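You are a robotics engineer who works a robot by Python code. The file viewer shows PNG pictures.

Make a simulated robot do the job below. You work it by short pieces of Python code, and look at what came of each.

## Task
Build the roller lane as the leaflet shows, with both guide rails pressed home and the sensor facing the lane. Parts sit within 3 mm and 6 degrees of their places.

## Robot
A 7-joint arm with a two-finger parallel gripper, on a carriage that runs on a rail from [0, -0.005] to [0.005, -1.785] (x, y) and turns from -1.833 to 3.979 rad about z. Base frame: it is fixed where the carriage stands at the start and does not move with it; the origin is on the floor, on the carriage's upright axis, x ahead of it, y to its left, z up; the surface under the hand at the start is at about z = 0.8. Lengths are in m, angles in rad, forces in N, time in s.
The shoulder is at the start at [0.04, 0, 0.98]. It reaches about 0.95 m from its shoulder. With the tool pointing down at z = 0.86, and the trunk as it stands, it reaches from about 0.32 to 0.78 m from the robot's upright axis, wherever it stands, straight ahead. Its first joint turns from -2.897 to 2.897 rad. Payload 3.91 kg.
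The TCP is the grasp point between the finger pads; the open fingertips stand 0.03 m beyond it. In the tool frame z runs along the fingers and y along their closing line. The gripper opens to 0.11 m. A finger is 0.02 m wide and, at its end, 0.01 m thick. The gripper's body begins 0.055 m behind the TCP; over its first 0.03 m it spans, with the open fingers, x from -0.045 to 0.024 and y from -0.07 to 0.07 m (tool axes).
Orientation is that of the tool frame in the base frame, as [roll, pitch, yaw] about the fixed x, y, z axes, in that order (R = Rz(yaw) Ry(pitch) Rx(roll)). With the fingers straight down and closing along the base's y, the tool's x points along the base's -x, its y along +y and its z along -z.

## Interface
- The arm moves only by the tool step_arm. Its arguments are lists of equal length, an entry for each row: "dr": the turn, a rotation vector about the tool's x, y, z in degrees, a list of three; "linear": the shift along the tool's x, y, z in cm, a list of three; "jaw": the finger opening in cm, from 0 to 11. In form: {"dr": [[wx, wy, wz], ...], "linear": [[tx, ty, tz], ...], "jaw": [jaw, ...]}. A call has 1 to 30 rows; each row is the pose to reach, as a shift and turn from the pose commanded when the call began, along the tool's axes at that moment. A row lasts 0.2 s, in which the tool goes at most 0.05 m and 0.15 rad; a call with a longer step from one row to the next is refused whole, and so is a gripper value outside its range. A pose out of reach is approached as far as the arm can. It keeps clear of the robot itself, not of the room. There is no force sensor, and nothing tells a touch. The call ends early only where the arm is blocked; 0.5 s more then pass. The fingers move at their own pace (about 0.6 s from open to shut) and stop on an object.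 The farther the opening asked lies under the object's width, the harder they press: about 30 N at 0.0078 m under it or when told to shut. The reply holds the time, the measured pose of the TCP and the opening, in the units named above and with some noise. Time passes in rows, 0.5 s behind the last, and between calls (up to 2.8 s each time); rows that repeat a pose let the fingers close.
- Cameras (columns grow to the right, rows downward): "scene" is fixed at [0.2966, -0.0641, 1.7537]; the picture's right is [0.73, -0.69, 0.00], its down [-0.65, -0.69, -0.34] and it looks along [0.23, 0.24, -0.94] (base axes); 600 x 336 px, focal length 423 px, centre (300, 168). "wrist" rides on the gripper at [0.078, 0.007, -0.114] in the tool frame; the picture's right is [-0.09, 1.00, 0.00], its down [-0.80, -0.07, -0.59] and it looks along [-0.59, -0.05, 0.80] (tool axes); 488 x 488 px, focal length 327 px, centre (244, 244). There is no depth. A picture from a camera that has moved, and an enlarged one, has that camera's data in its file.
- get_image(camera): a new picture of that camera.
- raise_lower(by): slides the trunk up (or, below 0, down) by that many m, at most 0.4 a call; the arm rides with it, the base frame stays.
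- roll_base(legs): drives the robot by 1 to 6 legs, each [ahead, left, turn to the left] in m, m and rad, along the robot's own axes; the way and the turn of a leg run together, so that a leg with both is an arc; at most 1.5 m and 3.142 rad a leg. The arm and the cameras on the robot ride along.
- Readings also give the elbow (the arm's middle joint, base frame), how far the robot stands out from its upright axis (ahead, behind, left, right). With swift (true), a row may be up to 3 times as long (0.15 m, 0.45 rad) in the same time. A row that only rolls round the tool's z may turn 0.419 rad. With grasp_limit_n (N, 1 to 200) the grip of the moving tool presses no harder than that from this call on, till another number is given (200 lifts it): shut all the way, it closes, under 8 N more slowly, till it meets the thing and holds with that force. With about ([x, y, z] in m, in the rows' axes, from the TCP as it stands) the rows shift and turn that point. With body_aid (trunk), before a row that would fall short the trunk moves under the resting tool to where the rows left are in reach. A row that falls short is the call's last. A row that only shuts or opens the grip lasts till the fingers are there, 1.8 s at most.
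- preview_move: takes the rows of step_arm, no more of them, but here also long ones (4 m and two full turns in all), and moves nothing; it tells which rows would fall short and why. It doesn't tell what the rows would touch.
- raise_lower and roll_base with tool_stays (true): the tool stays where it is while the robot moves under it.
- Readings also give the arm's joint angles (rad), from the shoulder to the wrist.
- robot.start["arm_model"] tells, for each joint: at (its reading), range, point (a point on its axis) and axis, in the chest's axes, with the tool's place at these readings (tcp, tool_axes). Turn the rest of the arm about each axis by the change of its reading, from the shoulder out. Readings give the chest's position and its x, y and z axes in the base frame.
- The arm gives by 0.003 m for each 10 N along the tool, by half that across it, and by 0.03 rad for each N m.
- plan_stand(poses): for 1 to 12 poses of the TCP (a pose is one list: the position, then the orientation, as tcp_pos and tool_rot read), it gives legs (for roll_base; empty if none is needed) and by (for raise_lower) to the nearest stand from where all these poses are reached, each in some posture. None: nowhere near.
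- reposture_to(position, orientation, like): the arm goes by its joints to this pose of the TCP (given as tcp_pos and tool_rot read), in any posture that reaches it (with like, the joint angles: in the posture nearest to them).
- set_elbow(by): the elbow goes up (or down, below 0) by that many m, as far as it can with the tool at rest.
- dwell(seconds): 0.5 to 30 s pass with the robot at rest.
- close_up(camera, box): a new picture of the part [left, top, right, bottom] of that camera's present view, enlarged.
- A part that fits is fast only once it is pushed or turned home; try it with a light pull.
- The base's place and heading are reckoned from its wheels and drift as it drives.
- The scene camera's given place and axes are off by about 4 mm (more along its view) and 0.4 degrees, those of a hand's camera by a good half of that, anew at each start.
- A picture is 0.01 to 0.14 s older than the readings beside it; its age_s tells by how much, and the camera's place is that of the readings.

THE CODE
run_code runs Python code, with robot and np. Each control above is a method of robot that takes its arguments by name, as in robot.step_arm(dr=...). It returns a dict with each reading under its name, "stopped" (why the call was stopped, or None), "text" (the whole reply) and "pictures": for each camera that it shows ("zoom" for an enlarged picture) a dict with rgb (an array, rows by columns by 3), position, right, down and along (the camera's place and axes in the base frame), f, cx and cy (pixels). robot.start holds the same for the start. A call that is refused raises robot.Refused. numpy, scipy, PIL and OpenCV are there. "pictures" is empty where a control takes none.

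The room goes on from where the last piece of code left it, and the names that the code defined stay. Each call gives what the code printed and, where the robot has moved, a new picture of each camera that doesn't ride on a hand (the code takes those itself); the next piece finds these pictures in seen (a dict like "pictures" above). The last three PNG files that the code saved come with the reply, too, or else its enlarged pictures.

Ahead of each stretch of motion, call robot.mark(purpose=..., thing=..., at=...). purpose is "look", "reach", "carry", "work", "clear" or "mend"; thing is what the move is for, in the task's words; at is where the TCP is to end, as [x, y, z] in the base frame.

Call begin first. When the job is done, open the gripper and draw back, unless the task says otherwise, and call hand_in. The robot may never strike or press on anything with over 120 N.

Request:
begin()

```text
The code runs in /workdir/runs/start0.
time_s: 0.0
tcp_pos: [0.4534, -0.2281, 1.0713]
tool_rot: [-3.141, -0.001, 3.141]
grip_width: 0.1099
joint angles: [0.365, 0.213, -0.166, 1.655, 0.037, 1.278, -0.538]
elbow: [0.1495, -0.049, 1.3441]
trunk travel left (down, up): [-0.425, 0.165]
robot x, y, heading: [0.0011, -0.0004, 0.004]
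stands out: [0.506, 0.209, 0.25, 1.995]
chest position: [0.0016, 0.0012, 0.9792]
chest axes: [[1.0, 0.0, 0.0], [0.0, 1.0, 0.0], [0.0, 0.0, 1.0]]
at 0 s; pictures: scene
```

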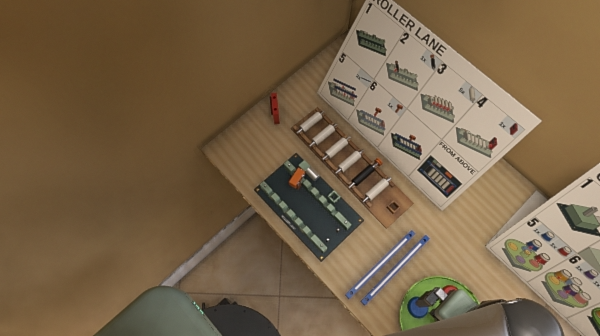

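```python
from PIL import Image
print(robot.start.keys())
print(robot.start['arm_model'])
def save(p,name,scale=1):
    im=Image.fromarray(np.asarray(p['rgb']).astype(np.uint8))
    if scale!=1: im=im.resize((int(im.width*scale),int(im.height*scale)),Image.LANCZOS)
    im.save(name)
r=robot.close_up(camera='scene',box=[310,0,550,215])
print(r['text'])
z=r['pictures']['zoom']; print({k:v for k,v in z.items() if k!='rgb'}, z['rgb'].shape)
save(z,'a.png')
r=robot.close_up(camera='scene',box=[240,80,440,310])
save(r['pictures']['zoom'],'b.png')
r=robot.get_image(camera='wrist')
print(r['text'])
save(r['pictures']['wrist'],'c.png')
```

```text
dict_keys(['stopped', 'text', 'time_s', 'tcp_pos', 'tool_rot', 'grip_width', 'joint angles', 'elbow', 'trunk travel left (down, up)', 'robot x, y, heading', 'stands out', 'chest position', 'chest axes', 'pictures', 'arm_model'])
{'at': [0.36425, 0.2131, -0.16546, 1.6544, 0.03648, 1.27706, -0.53669], 'range': [[-2.86234, 2.86234], [-1.46608, 2.05949], [-2.56563, 2.56563], [0.03491, 2.56563], [-2.86234, 2.86234], [-2.00713, 2.00713], [-3.00197, 3.00197]], 'point': [[0.04, 0.0, -0.16], [0.04, 0.0, 0.0], [0.0625, -0.0086, 0.1114], [0.1469, -0.0474, 0.3635], [0.2518, -0.1082, 0.3663], [0.4532, -0.228, 0.2955], [0.4532, -0.228, 0.2255]], 'axis': [[0.0, 0.0, -1.0], [0.3562, 0.9344, 0.0], [0.1976, -0.0753, 0.9774], [0.5017, 0.8643, -0.0348], [0.8227, -0.4893, -0.2894], [0.5112, 0.8595, 0.0001], [0.0001, 0.0001, -1.0]], 'slides': [False, False, False, False, False, False, False], 'tcp': [0.4532, -0.2279, 0.0905], 'tool_axes': [[-1.0, -0.0002, -0.0001], [-0.0002, 1.0, 0.0001], [0.0001, 0.0001, -1.0]]}
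1.56 times; it has an f, cx and cy of its own
{'position': array([ 0.2966, -0.0641,  1.7537]), 'right': array([ 0.7274, -0.6862,  0.    ]), 'down': array([-0.6462, -0.685 , -0.3366]), 'along': array([ 0.231 ,  0.2449, -0.9416]), 'f': 661.2, 'cx': 131.2, 'cy': 262.5, 'age_s': 0.123} (336, 600, 3)
taken
at 0 s; pictures: a.png, b.png, c.png
```

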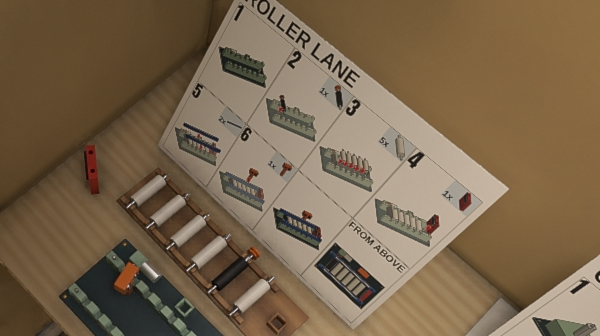

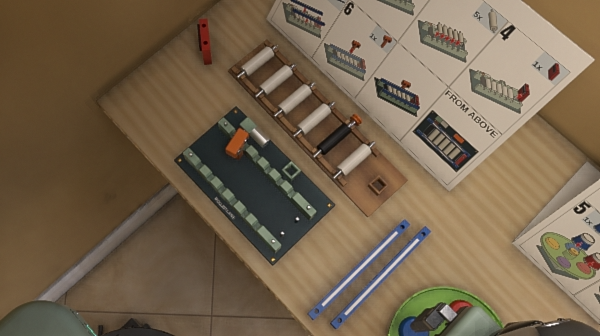

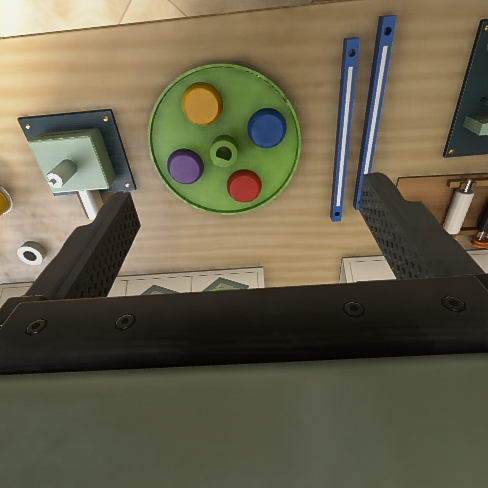

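```python
def cu(box,cam='scene'):
    r=robot.close_up(camera=cam,box=box)
    return r['pictures']['zoom']
def mont(ps,name,cols=2):
    ims=[np.asarray(p['rgb']) if isinstance(p,dict) else p for p in ps]
    h=max(i.shape[0] for i in ims); w=max(i.shape[1] for i in ims)
    rows=(len(ims)+cols-1)//cols
    M=np.zeros((h*rows,w*cols,3),np.uint8)
    for k,i in enumerate(ims):
        M[(k//cols)*h:(k//cols)*h+i.shape[0],(k%cols)*w:(k%cols)*w+i.shape[1]]=i
    Image.fromarray(M).save(name)
def cuc(x,y,w=100,cam='scene'):
    h=w*336/600 if cam=='scene' else w
    return cu([x-w/2,y-h/2,x+w/2,y+h/2],cam)
P=[cuc(372,38),cuc(410,68),cuc(445,100),cuc(485,135)]
mont(P,'a.png')
P2=[cuc(345,85),cuc(378,115),cuc(408,143),cuc(442,172)]
mont(P2,'b.png')
```

```text
at 0 s; pictures: a.png, b.png
```

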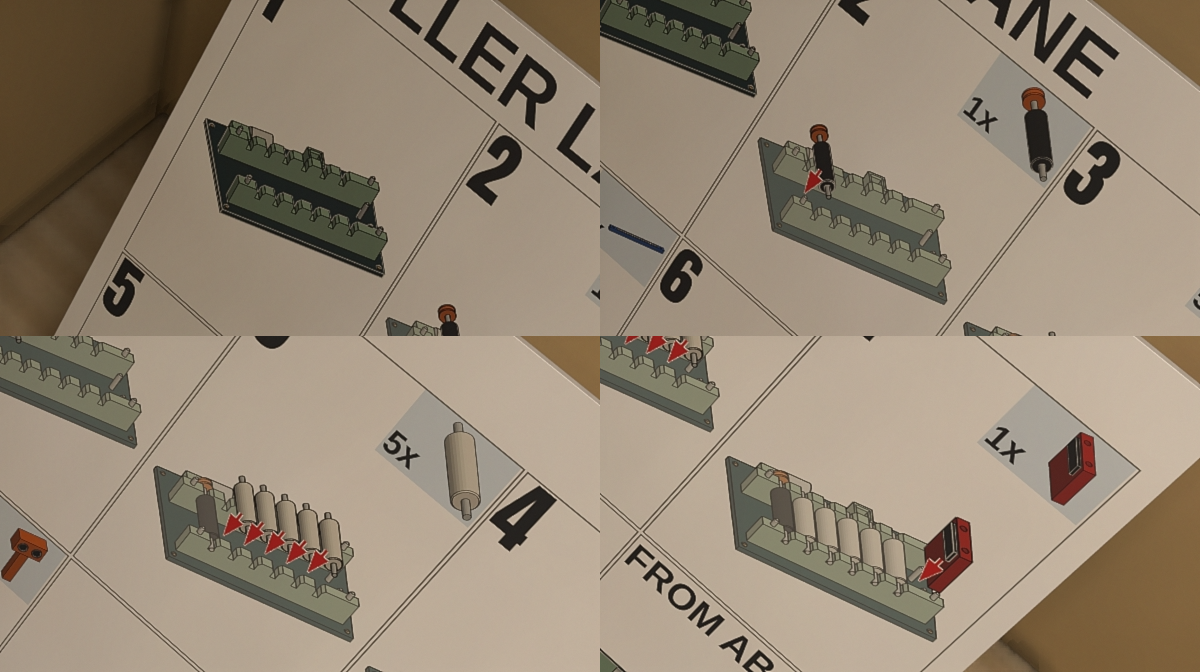

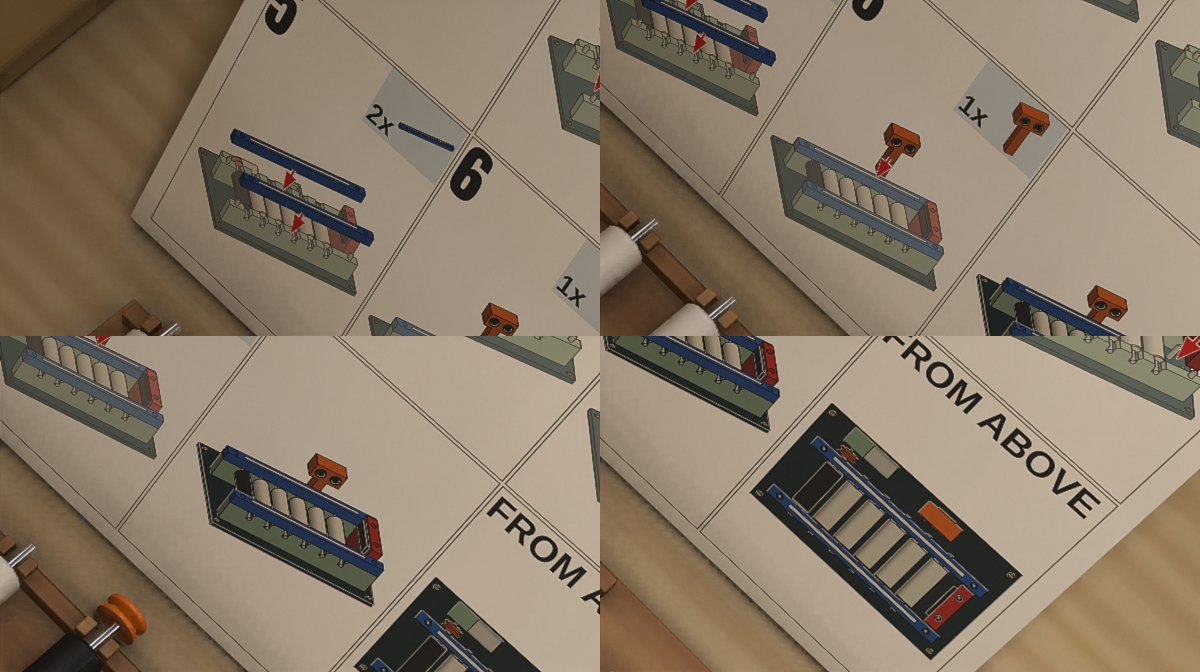

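```python
P=[cuc(290,180),cuc(325,225),cuc(325,140),cuc(375,190)]
mont(P,'a.png')
P2=[cuc(275,108),cuc(412,243),cuc(365,290),cuc(295,180,60)]
mont(P2,'b.png')
```

```text
at 0 s; pictures: a.png, b.png
```

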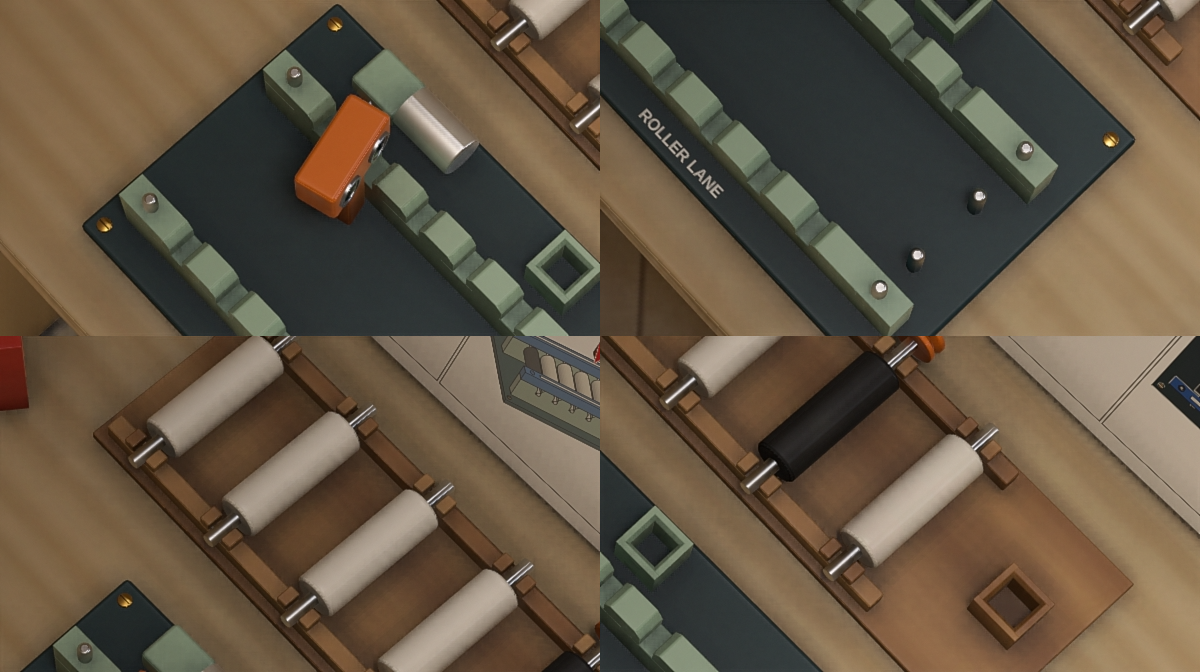

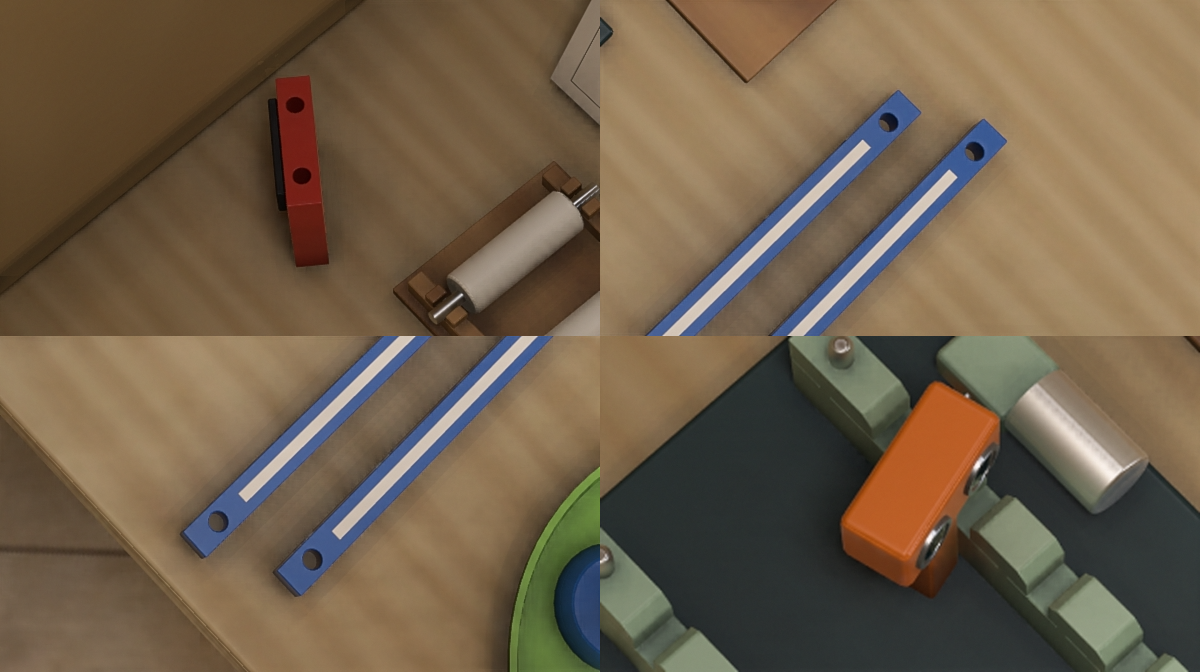

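```python
from scipy.spatial.transform import Rotation as Rot
np.set_printoptions(precision=4,suppress=True,linewidth=150)
def ray(p,u,v):
    d=np.array(p['along'])+np.array(p['right'])*(u-p['cx'])/p['f']+np.array(p['down'])*(v-p['cy'])/p['f']
    return np.array(p['position']),d/np.linalg.norm(d)
def onz(p,u,v,z):
    o,d=ray(p,u,v); return o+d*(z-o[2])/d[2]
def proj(p,X):
    q=np.asarray(X,float)-np.array(p['position'])
    zz=q@np.array(p['along'])
    return np.stack([p['cx']+p['f']*(q@np.array(p['right']))/zz,p['cy']+p['f']*(q@np.array(p['down']))/zz],-1)
SP=P; SP2=P2
for n,p,u,v,z in [('screw NW',P[0],335,24,.806),('screw SW',P[0],104,225,.806),('screw NE',P[1],511,141,.806),
  ('pin a',P[0],294,75,.84),('pin b',P[0],150,201,.84),('pin c',P[1],425,150,.84),('pin d',P[1],279,289,.84),
  ('stop pin',P[1],379,196,.83),('stop pin',P[1],316,256,.83),('socket',P[0],564,263,.83),('tray socket',P[3],412,261,.82),
  ('sensor top',P[0],340,150,.88),
  ('r1',P[2],215,61,.83),('r2',P[2],290,137,.83),('r3',P[2],367,215,.83),('black',P[3],228,82,.83),('r5',P[3],310,163,.83),
  ('red h1',P2[0],295,104,.85),('red h2',P2[0],301,176,.85),
  ('rail1 far',P2[1],289,122,.81),('rail2 far',P2[1],375,151,.81),('rail1 near',P2[2],218,185,.81),('rail2 near',P2[2],312,223,.81)]:
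    print(n,onz(p,u,v,z))
W0=robot.get_image(camera='wrist')['pictures']['wrist']
print({k:v for k,v in W0.items() if k!='rgb'})
save(W0,'a.png',2)
save(cu([320,0,488,240],'wrist'),'b.png',2)
print(robot.start['text'])
```

```text
screw NW [0.5428 0.2115 0.806 ]
screw SW [0.42  0.212 0.806]
screw NE [ 0.5416 -0.004   0.806 ]
pin a [0.5082 0.1971 0.84  ]
pin b [0.4344 0.1973 0.84  ]
pin c [0.5076 0.0131 0.84  ]
pin d [0.4333 0.0134 0.84  ]
stop pin [0.4854 0.0134 0.83  ]
stop pin [0.453  0.0136 0.83  ]
socket [0.5333 0.0746 0.83  ]
tray socket [ 0.6184 -0.0331  0.82  ]
sensor top [0.4914 0.153  0.88  ]
r1 [0.6228 0.2436 0.83  ]
r2 [0.6214 0.1991 0.83  ]
r3 [0.6199 0.1544 0.83  ]
black [0.6159 0.0629 0.83  ]
r5 [0.6151 0.0191 0.83  ]
red h1 [0.5972 0.3454 0.85  ]
red h2 [0.5772 0.3198 0.85  ]
rail1 far [ 0.5977 -0.1047  0.81  ]
rail2 far [ 0.6129 -0.1339  0.81  ]
rail1 near [ 0.4132 -0.1008  0.81  ]
rail2 near [ 0.4282 -0.1328  0.81  ]
{'position': array([ 0.3751, -0.2213,  1.1849]), 'right': array([0.0888, 0.996 , 0.0013]), 'down': array([ 0.801 , -0.0722,  0.5942]), 'along': array([ 0.592 , -0.0518, -0.8043]), 'f': 326.7, 'cx': 244.0, 'cy': 244.0, 'age_s': 0.114}
time_s: 0.0
tcp_pos: [0.4534, -0.2281, 1.0713]
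tool_rot: [-3.141, -0.001, 3.141]
grip_width: 0.1099
joint angles: [0.365, 0.213, -0.166, 1.655, 0.037, 1.278, -0.538]
elbow: [0.1495, -0.049, 1.3441]
trunk travel left (down, up): [-0.425, 0.165]
robot x, y, heading: [0.0011, -0.0004, 0.004]
stands out: [0.506, 0.209, 0.25, 1.995]
chest position: [0.0016, 0.0012, 0.9792]
chest axes: [[1.0, 0.0, 0.0], [0.0, 1.0, 0.0], [0.0, 0.0, 1.0]]
at 0 s; pictures: a.png, b.png
```

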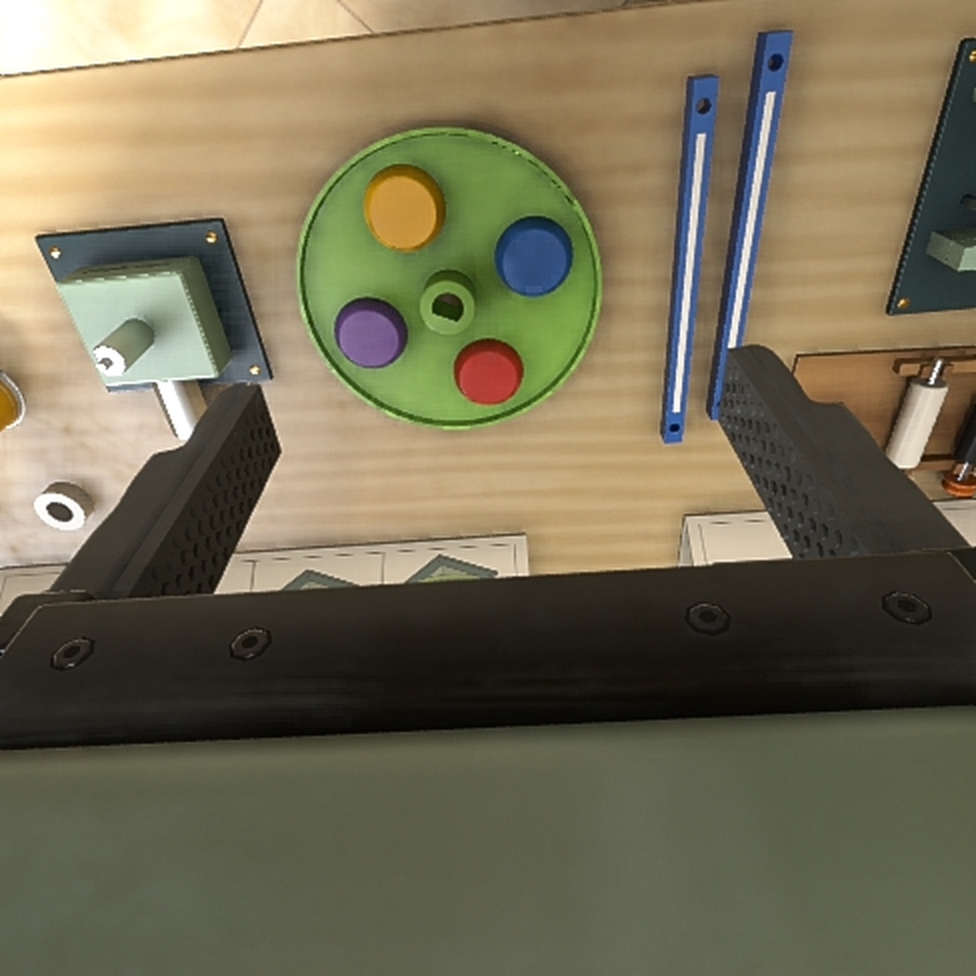

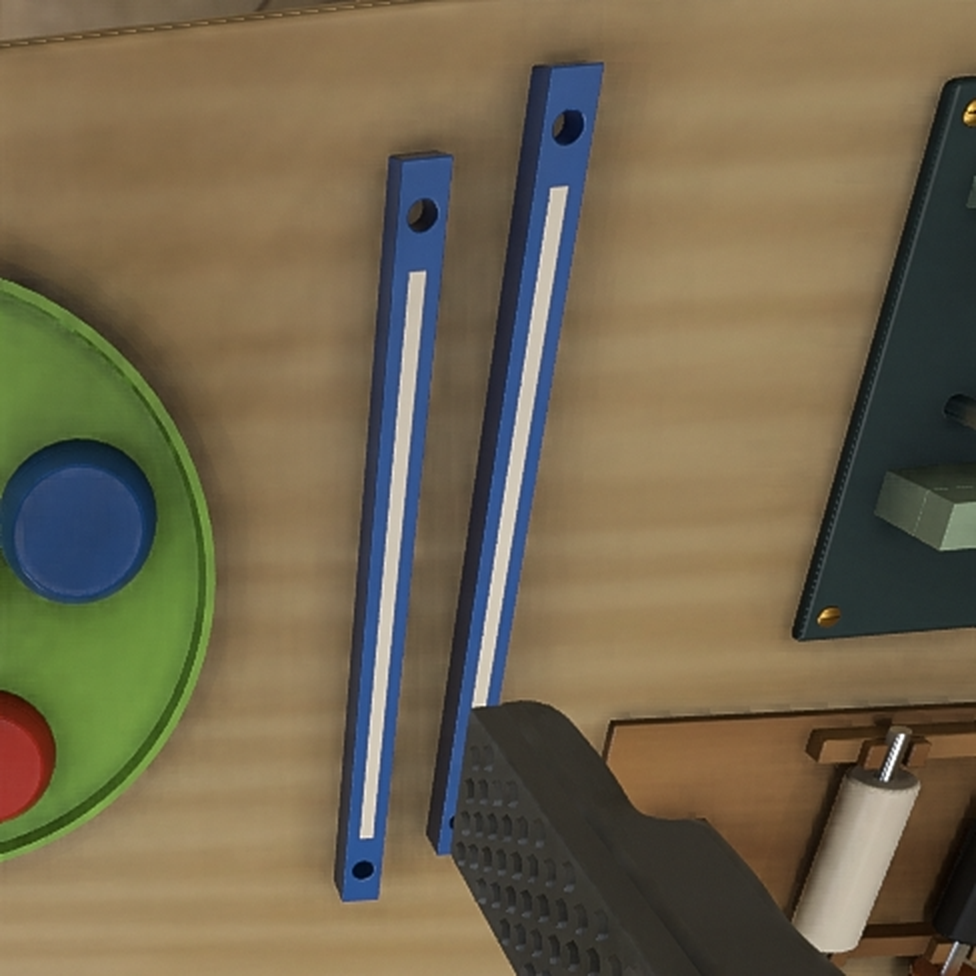

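```python
for i in range(4):
    r=robot.get_image(camera='wrist'); w=r['pictures']['wrist']
    print(w['position'],w['along'],w['right'],[k for k in r.keys()])
S0=robot.start['pictures']['scene']
for n,u,v in [('table corner',201,149),('table far',345,38),('table edge',372,335),('leaf L',317,92),('leaf R',443,210)]:
    print(n,onz(S0,u,v,0.8))
def grid(p,name,scale=2,step=50,marks=None,lines=None):
    import cv2
    im=cv2.resize(np.asarray(p['rgb']).astype(np.uint8),None,fx=scale,fy=scale,interpolation=cv2.INTER_CUBIC)
    H,Wd=p['rgb'].shape[:2]
    if step:
        for x in range(0,Wd,step):
            cv2.line(im,(x*scale,0),(x*scale,8),(255,255,0),1); cv2.putText(im,str(x),(x*scale+2,20),0,0.4,(255,255,0),1)
        for y in range(0,H,step):
            cv2.line(im,(0,y*scale),(8,y*scale),(255,255,0),1); cv2.putText(im,str(y),(10,y*scale+4),0,0.4,(255,255,0),1)
    if marks is not None:
        for X in marks:
            u,v=proj(p,X)*scale
            cv2.drawMarker(im,(int(round(u-.5)),int(round(v-.5))),(0,255,255),cv2.MARKER_CROSS,9,1)
    if lines is not None:
        for A,B in lines:
            a=(proj(p,A)*scale-.5)*16; b=(proj(p,B)*scale-.5)*16
            cv2.line(im,tuple(int(t) for t in a),tuple(int(t) for t in b),(0,255,255),1,cv2.LINE_AA,4)
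    if name: Image.fromarray(im).save(name)
    return im
Z=cuc(297,180,70); grid(Z,'a.png')
Z2=cuc(310,205,130); grid(Z2,'b.png')
```

```text
[ 0.3751 -0.2213  1.1849] [ 0.592  -0.0518 -0.8043] [0.0888 0.996  0.0013] ['stopped', 'text', 'taken', 'pictures']
[ 0.3751 -0.2213  1.1849] [ 0.592  -0.0518 -0.8043] [0.0888 0.996  0.0013] ['stopped', 'text', 'taken', 'pictures']
[ 0.3751 -0.2213  1.1849] [ 0.592  -0.0518 -0.8043] [0.0888 0.996  0.0013] ['stopped', 'text', 'taken', 'pictures']
[ 0.3751 -0.2213  1.1849] [ 0.592  -0.0518 -0.8043] [0.0888 0.996  0.0013] ['stopped', 'text', 'taken', 'pictures']
table corner [0.3891 0.3849 0.8   ]
table far [0.8734 0.371  0.8   ]
table edge [ 0.3851 -0.1904  0.8   ]
leaf L [0.7039 0.3043 0.8   ]
leaf R [ 0.7003 -0.1179  0.8   ]
at 0 s; pictures: a.png, b.png
```

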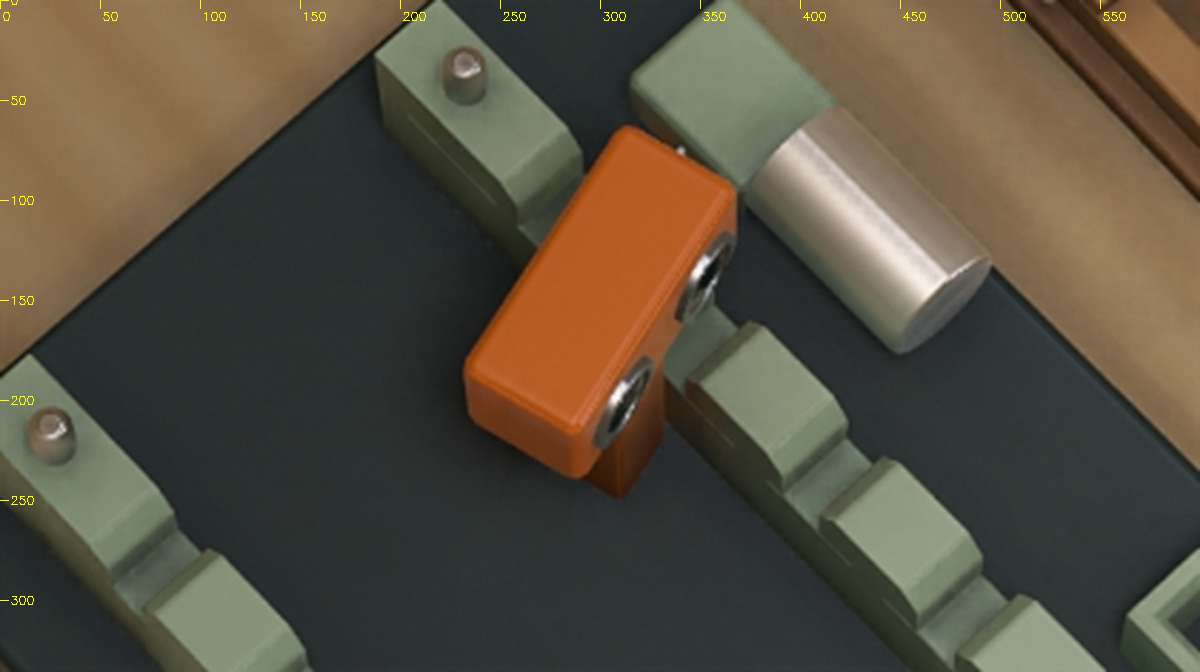

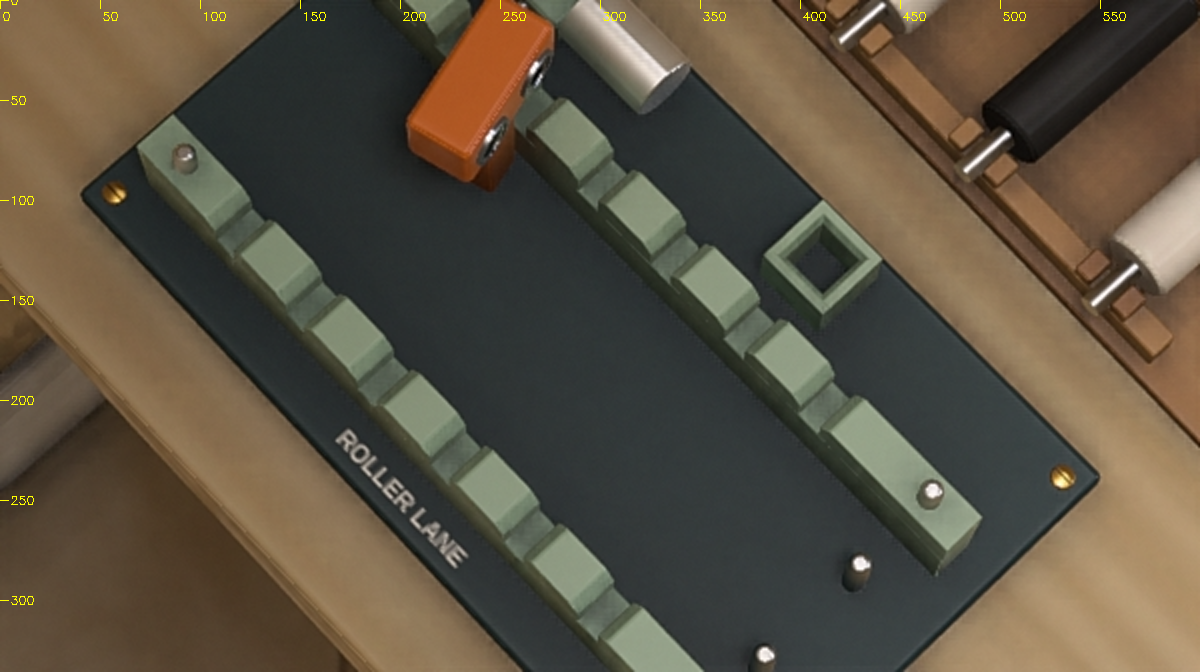

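```python
c=[(312,61),(368,92),(288,216),(231,183)]
for z in (0.87,0.88,0.89):
    Q=np.array([onz(Z,u,v,z) for u,v in c]); print(z,Q.mean(0),np.linalg.norm(Q[0]-Q[3]),np.linalg.norm(Q[0]-Q[1]),np.degrees(np.arctan2(*(Q[0]+Q[1]-Q[2]-Q[3])[[1,0]])))
print(onz(Z,311,249,0.806))
R0=np.diag([-1.,1,-1])
def RT(yaw=0,tilt=0,pitch=0):
    # yaw about base z (deg) from the default; tilt about the (yawed) x axis, pitch about the (yawed) y axis
    return Rot.from_euler('z',yaw,degrees=True).as_matrix()@Rot.from_euler('x',tilt,degrees=True).as_matrix()@Rot.from_euler('y',pitch,degrees=True).as_matrix()@R0
class St: pass
st=St()
st.p=np.array([0.4532+0.0002,-0.2281,1.0713]); st.R=RT(0); st.jaw=11.0; st.log=[]
def rows_of(path):
    lin=[];dr=[];jw=[]
    for p,R,j in path:
        lin.append((st.R.T@(p-st.p)*100).tolist()); dr.append(np.degrees(Rot.from_matrix(st.R.T@R).as_rotvec()).tolist()); jw.append(float(j))
    return dict(dr=dr,linear=lin,jaw=jw)
def send(path,quiet=False,**kw):
    out=None
    for i in range(0,len(path),30):
        seg=path[i:i+30]
        out=robot.step_arm(**rows_of(seg),**kw)
        st.p,st.R,st.jaw=seg[-1][0].copy(),seg[-1][1].copy(),seg[-1][2]
        mp=np.array(out['tcp_pos']); mR=Rot.from_euler('xyz',out['tool_rot']).as_matrix()
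        st.mp,st.mR,st.out=mp,mR,out
        st.log.append((st.p.copy(),st.R.copy(),mp,mR,out['grip_width'],out['joint angles']))
        if not quiet: print('t',out['time_s'],'cmd',st.p,'err mm',(mp-st.p)*1000,'rot err deg',np.degrees(Rot.from_matrix(mR@st.R.T).as_rotvec()).round(2),'grip',out['grip_width'],'stopped',out['stopped'])
        if out['stopped']:
            print(out['text']); break
    return out
def seg(p1,R1=None,j1=None,n=None,v=0.035,w=0.11,ease=True,frm=None):
    p0,Ra,j0=frm if frm is not None else (st.p,st.R,st.jaw)
    p1=np.array(p1,float); R1=Ra if R1 is None else R1; j1=j0 if j1 is None else j1
    rv=Rot.from_matrix(Ra.T@R1).as_rotvec()
    if n is None:
        n=max(1,int(np.ceil(max(np.linalg.norm(p1-p0)/v,np.linalg.norm(rv)/w))))
    out=[]
    for k in range(1,n+1):
        s=k/n
        if ease and n>2: s=0.6*s+0.4*(3*s*s-2*s**3)
        out.append((p0+s*(p1-p0),Ra@Rot.from_rotvec(rv*s).as_matrix(),j0+(j1-j0)*s))
    return out
VIEWS={}
def tiles(name,boxes=None):
    w=robot.get_image(camera='wrist')['pictures']['wrist']
    VIEWS[name]=dict(full=w,cmd=(st.p.copy(),st.R.copy()),meas=(st.mp.copy(),st.mR.copy()),z=[])
    if boxes:
        for b in boxes: VIEWS[name]['z'].append(cu(b,'wrist'))
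    return w
pre=np.array([0.4914,0.153,0.955])
pA=np.array([0.465,-0.03,1.01])
print(robot.preview_move(**rows_of([(pA,RT(25),9),(pre,RT(105),7),(pre-[0,0,0.06],RT(105),7)]))['text'])
robot.mark(purpose='reach',thing='sensor',at=[0.4914,0.153,0.895])
send(seg(pA,RT(25),9.5))
w=tiles('A'); grid(w,'a.png')
```

```text
0.87 [0.495  0.1559 0.87  ] 0.0390791415608679 0.016777969064972018 14.942023778508071
0.88 [0.4928 0.1534 0.88  ] 0.03863691974847832 0.016588108602541618 14.94202377850808
0.89 [0.4905 0.1509 0.89  ] 0.03819469793608876 0.016398248140111187 14.94202377850802
[0.4896 0.1464 0.806 ]
every row is in reach
t 1.9 cmd [ 0.465 -0.03   1.01 ] err mm [-0.1 -0.1 -1.6] rot err deg [-0.13  0.07 -0.1 ] grip 0.0952 stopped None
at 2 s; pictures: scene, a.png
```

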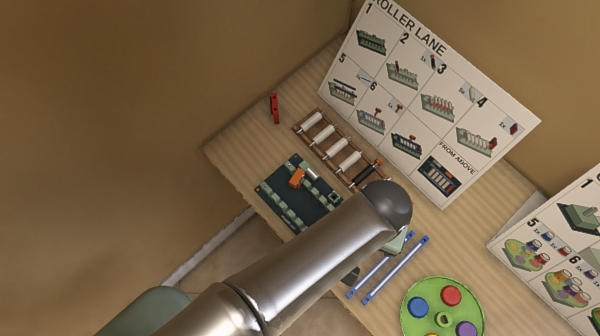

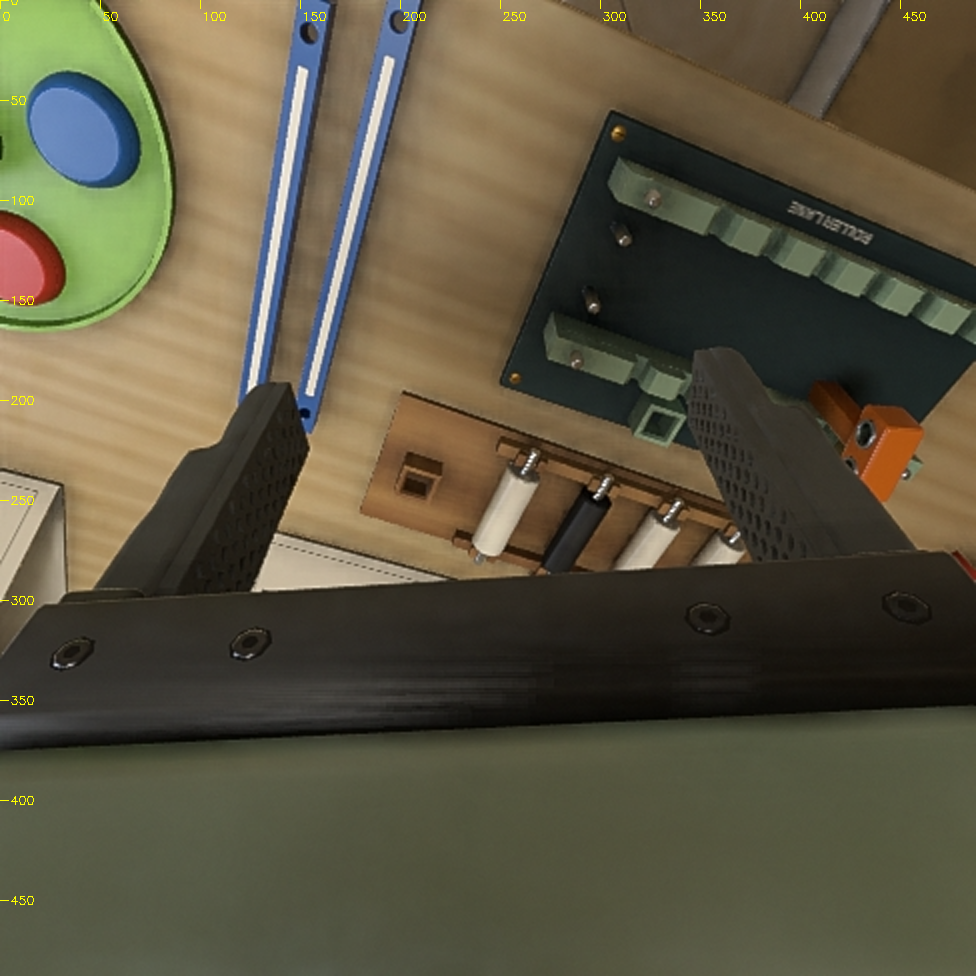

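```python
import cv2,time
def hires(name,cam='wrist',K=4,region=None):
    full=robot.get_image(camera=cam)['pictures'][cam]
    H,Wd=full['rgb'].shape[:2]
    bw,bh=Wd/K,H/K
    big=cv2.resize(np.asarray(full['rgb']).astype(np.uint8),(Wd*K,H*K),interpolation=cv2.INTER_CUBIC)
    if region is None: region=[0,0,488,305] if cam=='wrist' else [200,60,450,320]
    y=region[1]
    while y<region[3]:
        x=region[0]
        while x<region[2]:
            xx=min(x,Wd-bw); yy=min(y,H-bh)
            z=cu([xx,yy,xx+bw,yy+bh],cam)
            s=full['f']*K/z['f']
            # big = s*(zoom - c_zoom) + K*c_full, in continuous pixel coordinates
            ox=K*full['cx']-s*z['cx']; oy=K*full['cy']-s*z['cy']
            M=np.array([[s,0,ox+0.5*s-0.5],[0,s,oy+0.5*s-0.5]])
            cv2.warpAffine(np.asarray(z['rgb']).astype(np.uint8),M,(Wd*K,H*K),dst=big,flags=cv2.INTER_LINEAR,borderMode=cv2.BORDER_TRANSPARENT)
            x+=bw
        y+=bh
    p=dict(full); p['rgb']=big; p['f']=full['f']*K; p['cx']=full['cx']*K; p['cy']=full['cy']*K
    p['cam']=cam; p['K']=K
    p['cmd']=(st.p.copy(),st.R.copy()); p['meas']=(st.mp.copy(),st.mR.copy())
    VIEWS[name]=p
    return p
t=time.time(); A=hires('A'); print(time.time()-t)
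z=cu([0,0,122,122],'wrist'); print(z['f'],z['cx'],z['cy'])
print(st.mR.T@(A['position']-st.mp), st.mR.T@A['right'],st.mR.T@A['down'],st.mR.T@A['along'])
R_=Rot.from_euler('xyz',robot.start['tool_rot']).as_matrix()
print(R_.T@(W0['position']-robot.start['tcp_pos']), R_.T@W0['right'],R_.T@W0['down'],R_.T@W0['along'])
def crop(p,box,scale=1):
    l,t,r,b=[int(round(x)) for x in box]
    l=max(l,0);t=max(t,0)
    q=dict(p); im=p['rgb'][t:b,l:r]
    if scale!=1: im=cv2.resize(im,None,fx=scale,fy=scale,interpolation=cv2.INTER_CUBIC)
    q['rgb']=im; q['f']=p['f']*scale; q['cx']=(p['cx']-l)*scale; q['cy']=(p['cy']-t)*scale; q['org']=(l,t,scale)
    return q
save(crop(A,[700,180,1952,1180]),'a.png')
```

```text
8.528117656707764
1306.8 976.0 976.0
[ 0.0782  0.0089 -0.1149] [-0.0883  0.9961  0.0024] [-0.8011 -0.0696 -0.5945] [-0.592  -0.0545  0.8041]
[ 0.0784  0.0067 -0.1135] [-0.0882  0.9961 -0.002 ] [-0.8004 -0.0721 -0.595 ] [-0.5928 -0.051   0.8037]
at 2 s; pictures: a.png
```

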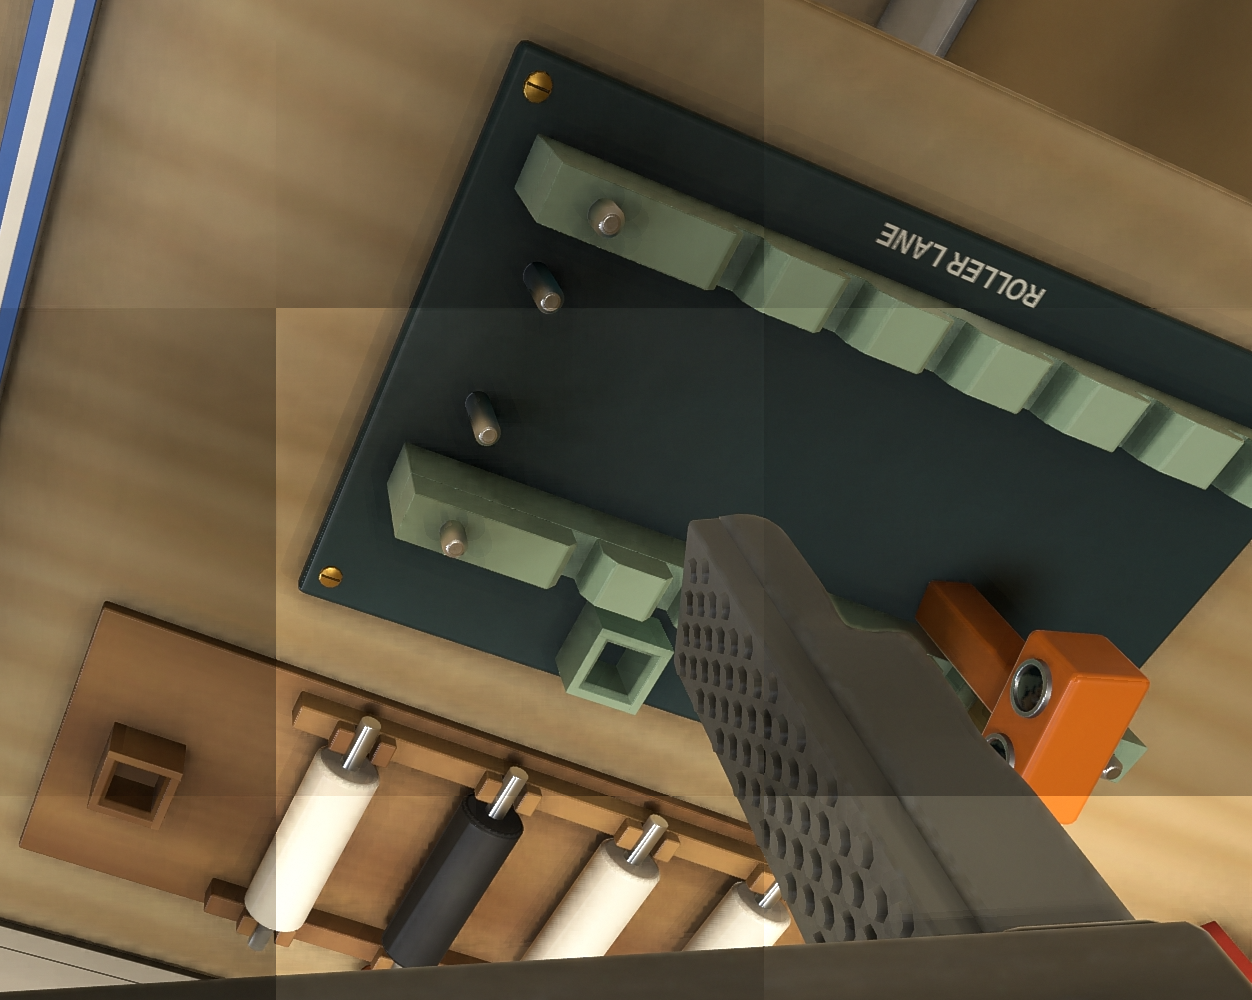

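```python
print(w['position'],A['position'],w['along'],A['along'])
print(st.R.T@(A['position']-st.p), st.R.T@A['right'],st.R.T@A['down'],st.R.T@A['along'])
R_=RT(0); print(R_.T@(W0['position']-np.array([0.4534,-0.2281,1.0713])), R_.T@W0['right'],R_.T@W0['down'],R_.T@W0['along'])
print(st.out['text'])
am=robot.start['arm_model']
def fk(q,chest,axes=np.eye(3)):
    T=np.eye(4)
    for i in range(7):
        a=np.array(am['axis'][i]); a=a/np.linalg.norm(a); p=np.array(am['point'][i])
        Ri=Rot.from_rotvec(a*(q[i]-am['at'][i])).as_matrix()
        Ti=np.eye(4); Ti[:3,:3]=Ri; Ti[:3,3]=p-Ri@p; T=T@Ti
    return np.array(chest)+np.array(axes).T@(T[:3,:3]@np.array(am['tcp'])+T[:3,3]), np.array(axes).T@T[:3,:3]@np.array(am['tool_axes']).T
print(fk(st.out['joint angles'],st.out['chest position']))
print(repr(A['position']),repr(A['along']))
```

```text
[ 0.3904 -0.0547  1.1234] [ 0.3904 -0.0547  1.1234] [ 0.559   0.198  -0.8052] [ 0.559   0.198  -0.8052]
[ 0.078   0.0091 -0.1134] [-0.09    0.996   0.0042] [-0.8021 -0.0701 -0.593 ] [-0.5903 -0.0568  0.8052]
[ 0.0783  0.0068 -0.1136] [-0.0888  0.996  -0.0013] [-0.801  -0.0722 -0.5942] [-0.592  -0.0518  0.8043]
time_s: 1.9
tcp_pos: [0.4649, -0.0301, 1.0084]
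tool_rot: [-3.14, -0.002, -2.707]
grip_width: 0.0952
joint angles: [0.108, 0.14, 0.044, 1.923, -0.009, 1.079, -0.494]
elbow: [0.1262, -0.0074, 1.3527]
joints allow a turn about the tool's z of: [3.491, -2.443]
trunk travel left (down, up): [-0.425, 0.165]
robot x, y, heading: [0.0011, -0.0004, 0.004]
stands out: [0.512, 0.209, 0.25, 1.995]
chest position: [0.0015, 0.0012, 0.9792]
chest axes: [[1.0, 0.0, 0.0001], [0.0, 1.0, 0.0], [-0.0001, 0.0, 1.0]]
(array([ 0.466 , -0.0279,  1.0085]), array([[-0.9073, -0.4204, -0.0004],
       [-0.4204,  0.9073, -0.0017],
       [ 0.0011, -0.0014, -1.    ]]))
array([ 0.3904, -0.0547,  1.1234]) array([ 0.559 ,  0.198 , -0.8052])
at 2 s; pictures: none, as the robot has not moved
```

```python
o=robot.dwell(seconds=0.5)
print(o['tcp_pos'],o['tool_rot'],o['joint angles'],o['chest position'],o['robot x, y, heading'])
w2=robot.get_image(camera='wrist')['pictures']['wrist']
print(w2['position'],w2['along'],w2['right'])
print(w['position'],w['along'],w['right'])
g1=cv2.cvtColor(w['rgb'],cv2.COLOR_RGB2GRAY).astype(np.float32)[:180]; g2=cv2.cvtColor(w2['rgb'],cv2.COLOR_RGB2GRAY).astype(np.float32)[:180]
print(cv2.phaseCorrelate(g1,g2))
```

```text
[0.465, -0.0303, 1.0083] [-3.14, -0.002, -2.709] [0.108, 0.14, 0.042, 1.923, -0.009, 1.079, -0.496] [0.0016, 0.0012, 0.9792] [0.0011, -0.0004, 0.004]
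[ 0.3905 -0.0549  1.1234] [ 0.559   0.1982 -0.8051] [-0.3391  0.9408 -0.0038]
[ 0.3904 -0.0547  1.1234] [ 0.559   0.198  -0.8052] [-0.3393  0.9407 -0.0042]
((0.06985656557910147, 0.12672417281628157), 1.0053818250868056)
at 2 s; pictures: scene
```

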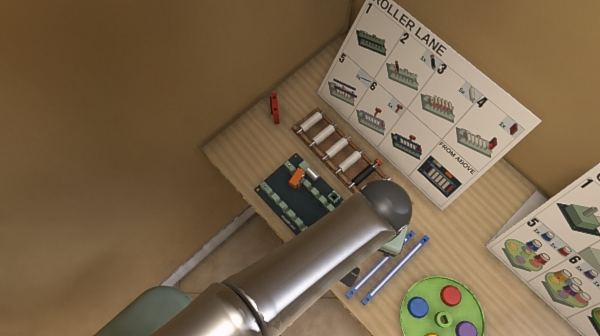

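```python
st.mp=np.array(o['tcp_pos']); 
pB=np.array([0.478,0.065,0.98])
send(seg(pB,RT(66),8.0))
B=hires('B')
print(st.mR.T@(B['position']-st.mp), st.mR.T@B['right'],st.mR.T@B['down'],st.mR.T@B['along'])
print(fk(st.out['joint angles'],st.out['chest position'])[0])
save(crop(B,[0,0,1952,1220],0.65),'a.png')
```

```text
t 4.7 cmd [0.478 0.065 0.98 ] err mm [ 0.   1.1 -0.1] rot err deg [-0.03 -0.21 -0.08] grip 0.0795 stopped None
[ 0.0791  0.0077 -0.1142] [-0.0862  0.9962  0.0014] [-0.802  -0.0686 -0.5934] [-0.591  -0.0523  0.805 ]
[0.4789 0.0659 0.9784]
at 5 s; pictures: scene, a.png
```

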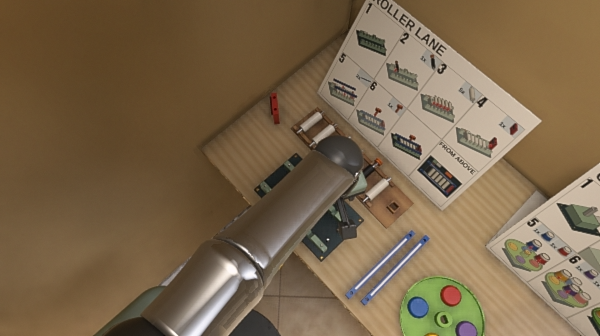

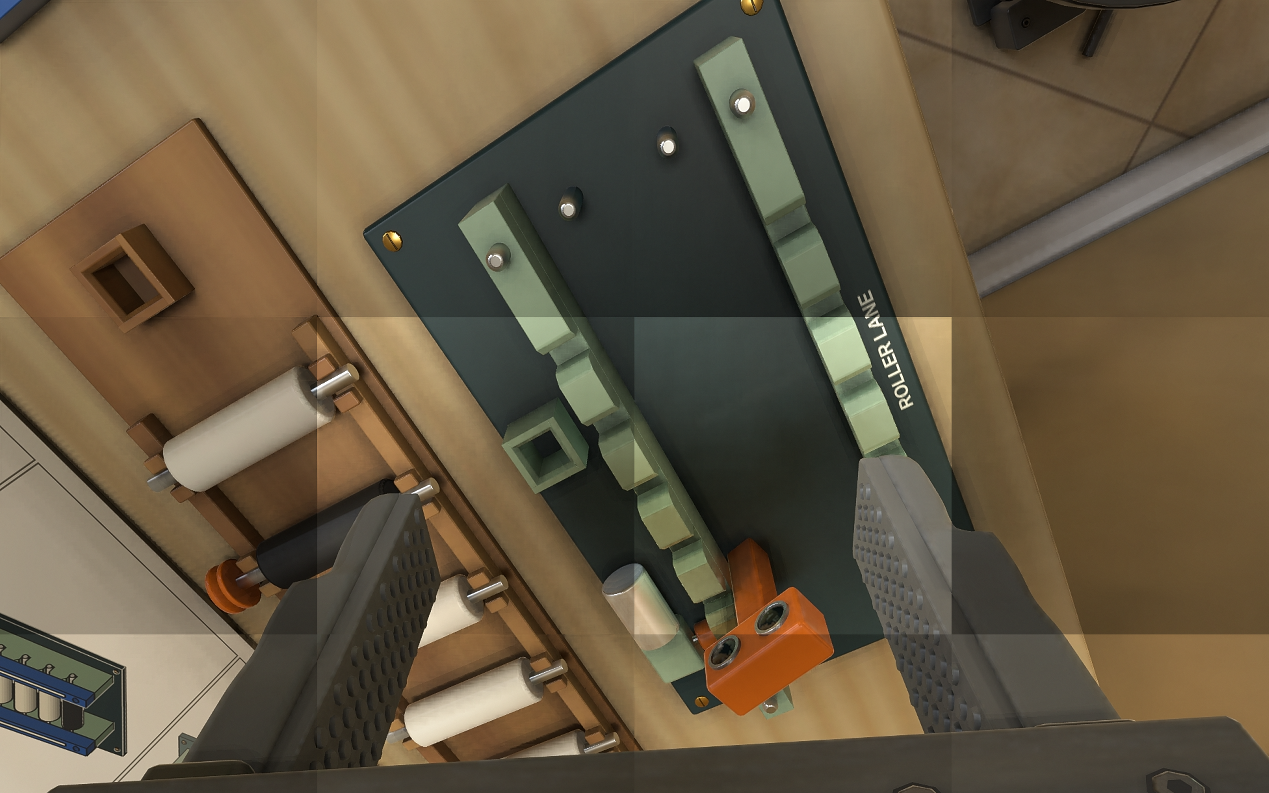

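```python
def patches(items,name,half=40,scale=3,cols=5):
    ims=[]
    for lab,p,(u,v) in items:
        M=np.array([[scale,0,half*scale-scale*u+0.5*scale-0.5],[0,scale,half*scale-scale*v+0.5*scale-0.5]],float)
        im=cv2.warpAffine(p['rgb'],M,(2*half*scale,2*half*scale),flags=cv2.INTER_CUBIC)
        c=half*scale
        for a,b in (((c-9,c),(c-3,c)),((c+3,c),(c+9,c)),((c,c-9),(c,c-3)),((c,c+3),(c,c+9))): cv2.line(im,a,b,(255,0,255),1)
        cv2.putText(im,lab,(3,14),0,0.45,(255,255,0),1); im[-1]=255; im[:,-1]=255
        ims.append(im)
    mont(ims,name,cols)
OB={}
def setob(v,d,org=(0,0),s=1):
    for k,(u,vv) in d.items(): OB[(v,k)]=np.array([org[0]+u/s,org[1]+vv/s])
def showob(v,name,keys=None,**kw):
    patches([(v+' '+k,VIEWS[v],OB[(vv,k)]) for (vv,k) in OB if vv==v and (keys is None or k in keys)],name,**kw)
def adj(v,d,scale=3):
    for k,(du,dv) in d.items(): OB[(v,k)]=OB[(v,k)]+np.array([du,dv])/scale
setob('A',dict(sSE=(538,87),sNE=(330,577),pd=(608,223),pc=(455,547),qn=(550,302),qf=(488,436),k1=(598,625),k2=(672,649),k3=(638,713),k4=(566,692),
   t1=(110,756),t2=(182,776),t3=(160,827),t4=(89,807),pa=(1113,772),e1=(1031,688),wn=(536,224),wf=(395,538),tc=(105,603)),(700,180))
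setob('B',dict(sSE=(751,4),sNE=(392,241),pd=(743,104),pc=(495,261),qn=(668,146),qf=(568,209),k1=(548,414),k2=(580,467),k3=(536,493),k4=(503,441),
   t1=(121,235),t2=(172,299),t3=(124,332),t4=(72,269),pa=(770,707),e1=(772,616),wn=(698,69),wf=(459,225),tc=(196,119),sNW=(701,701)),(0,0),0.65)
showob('A','a.png'); showob('B','b.png')
```

```text
at 5 s; pictures: a.png, b.png
```

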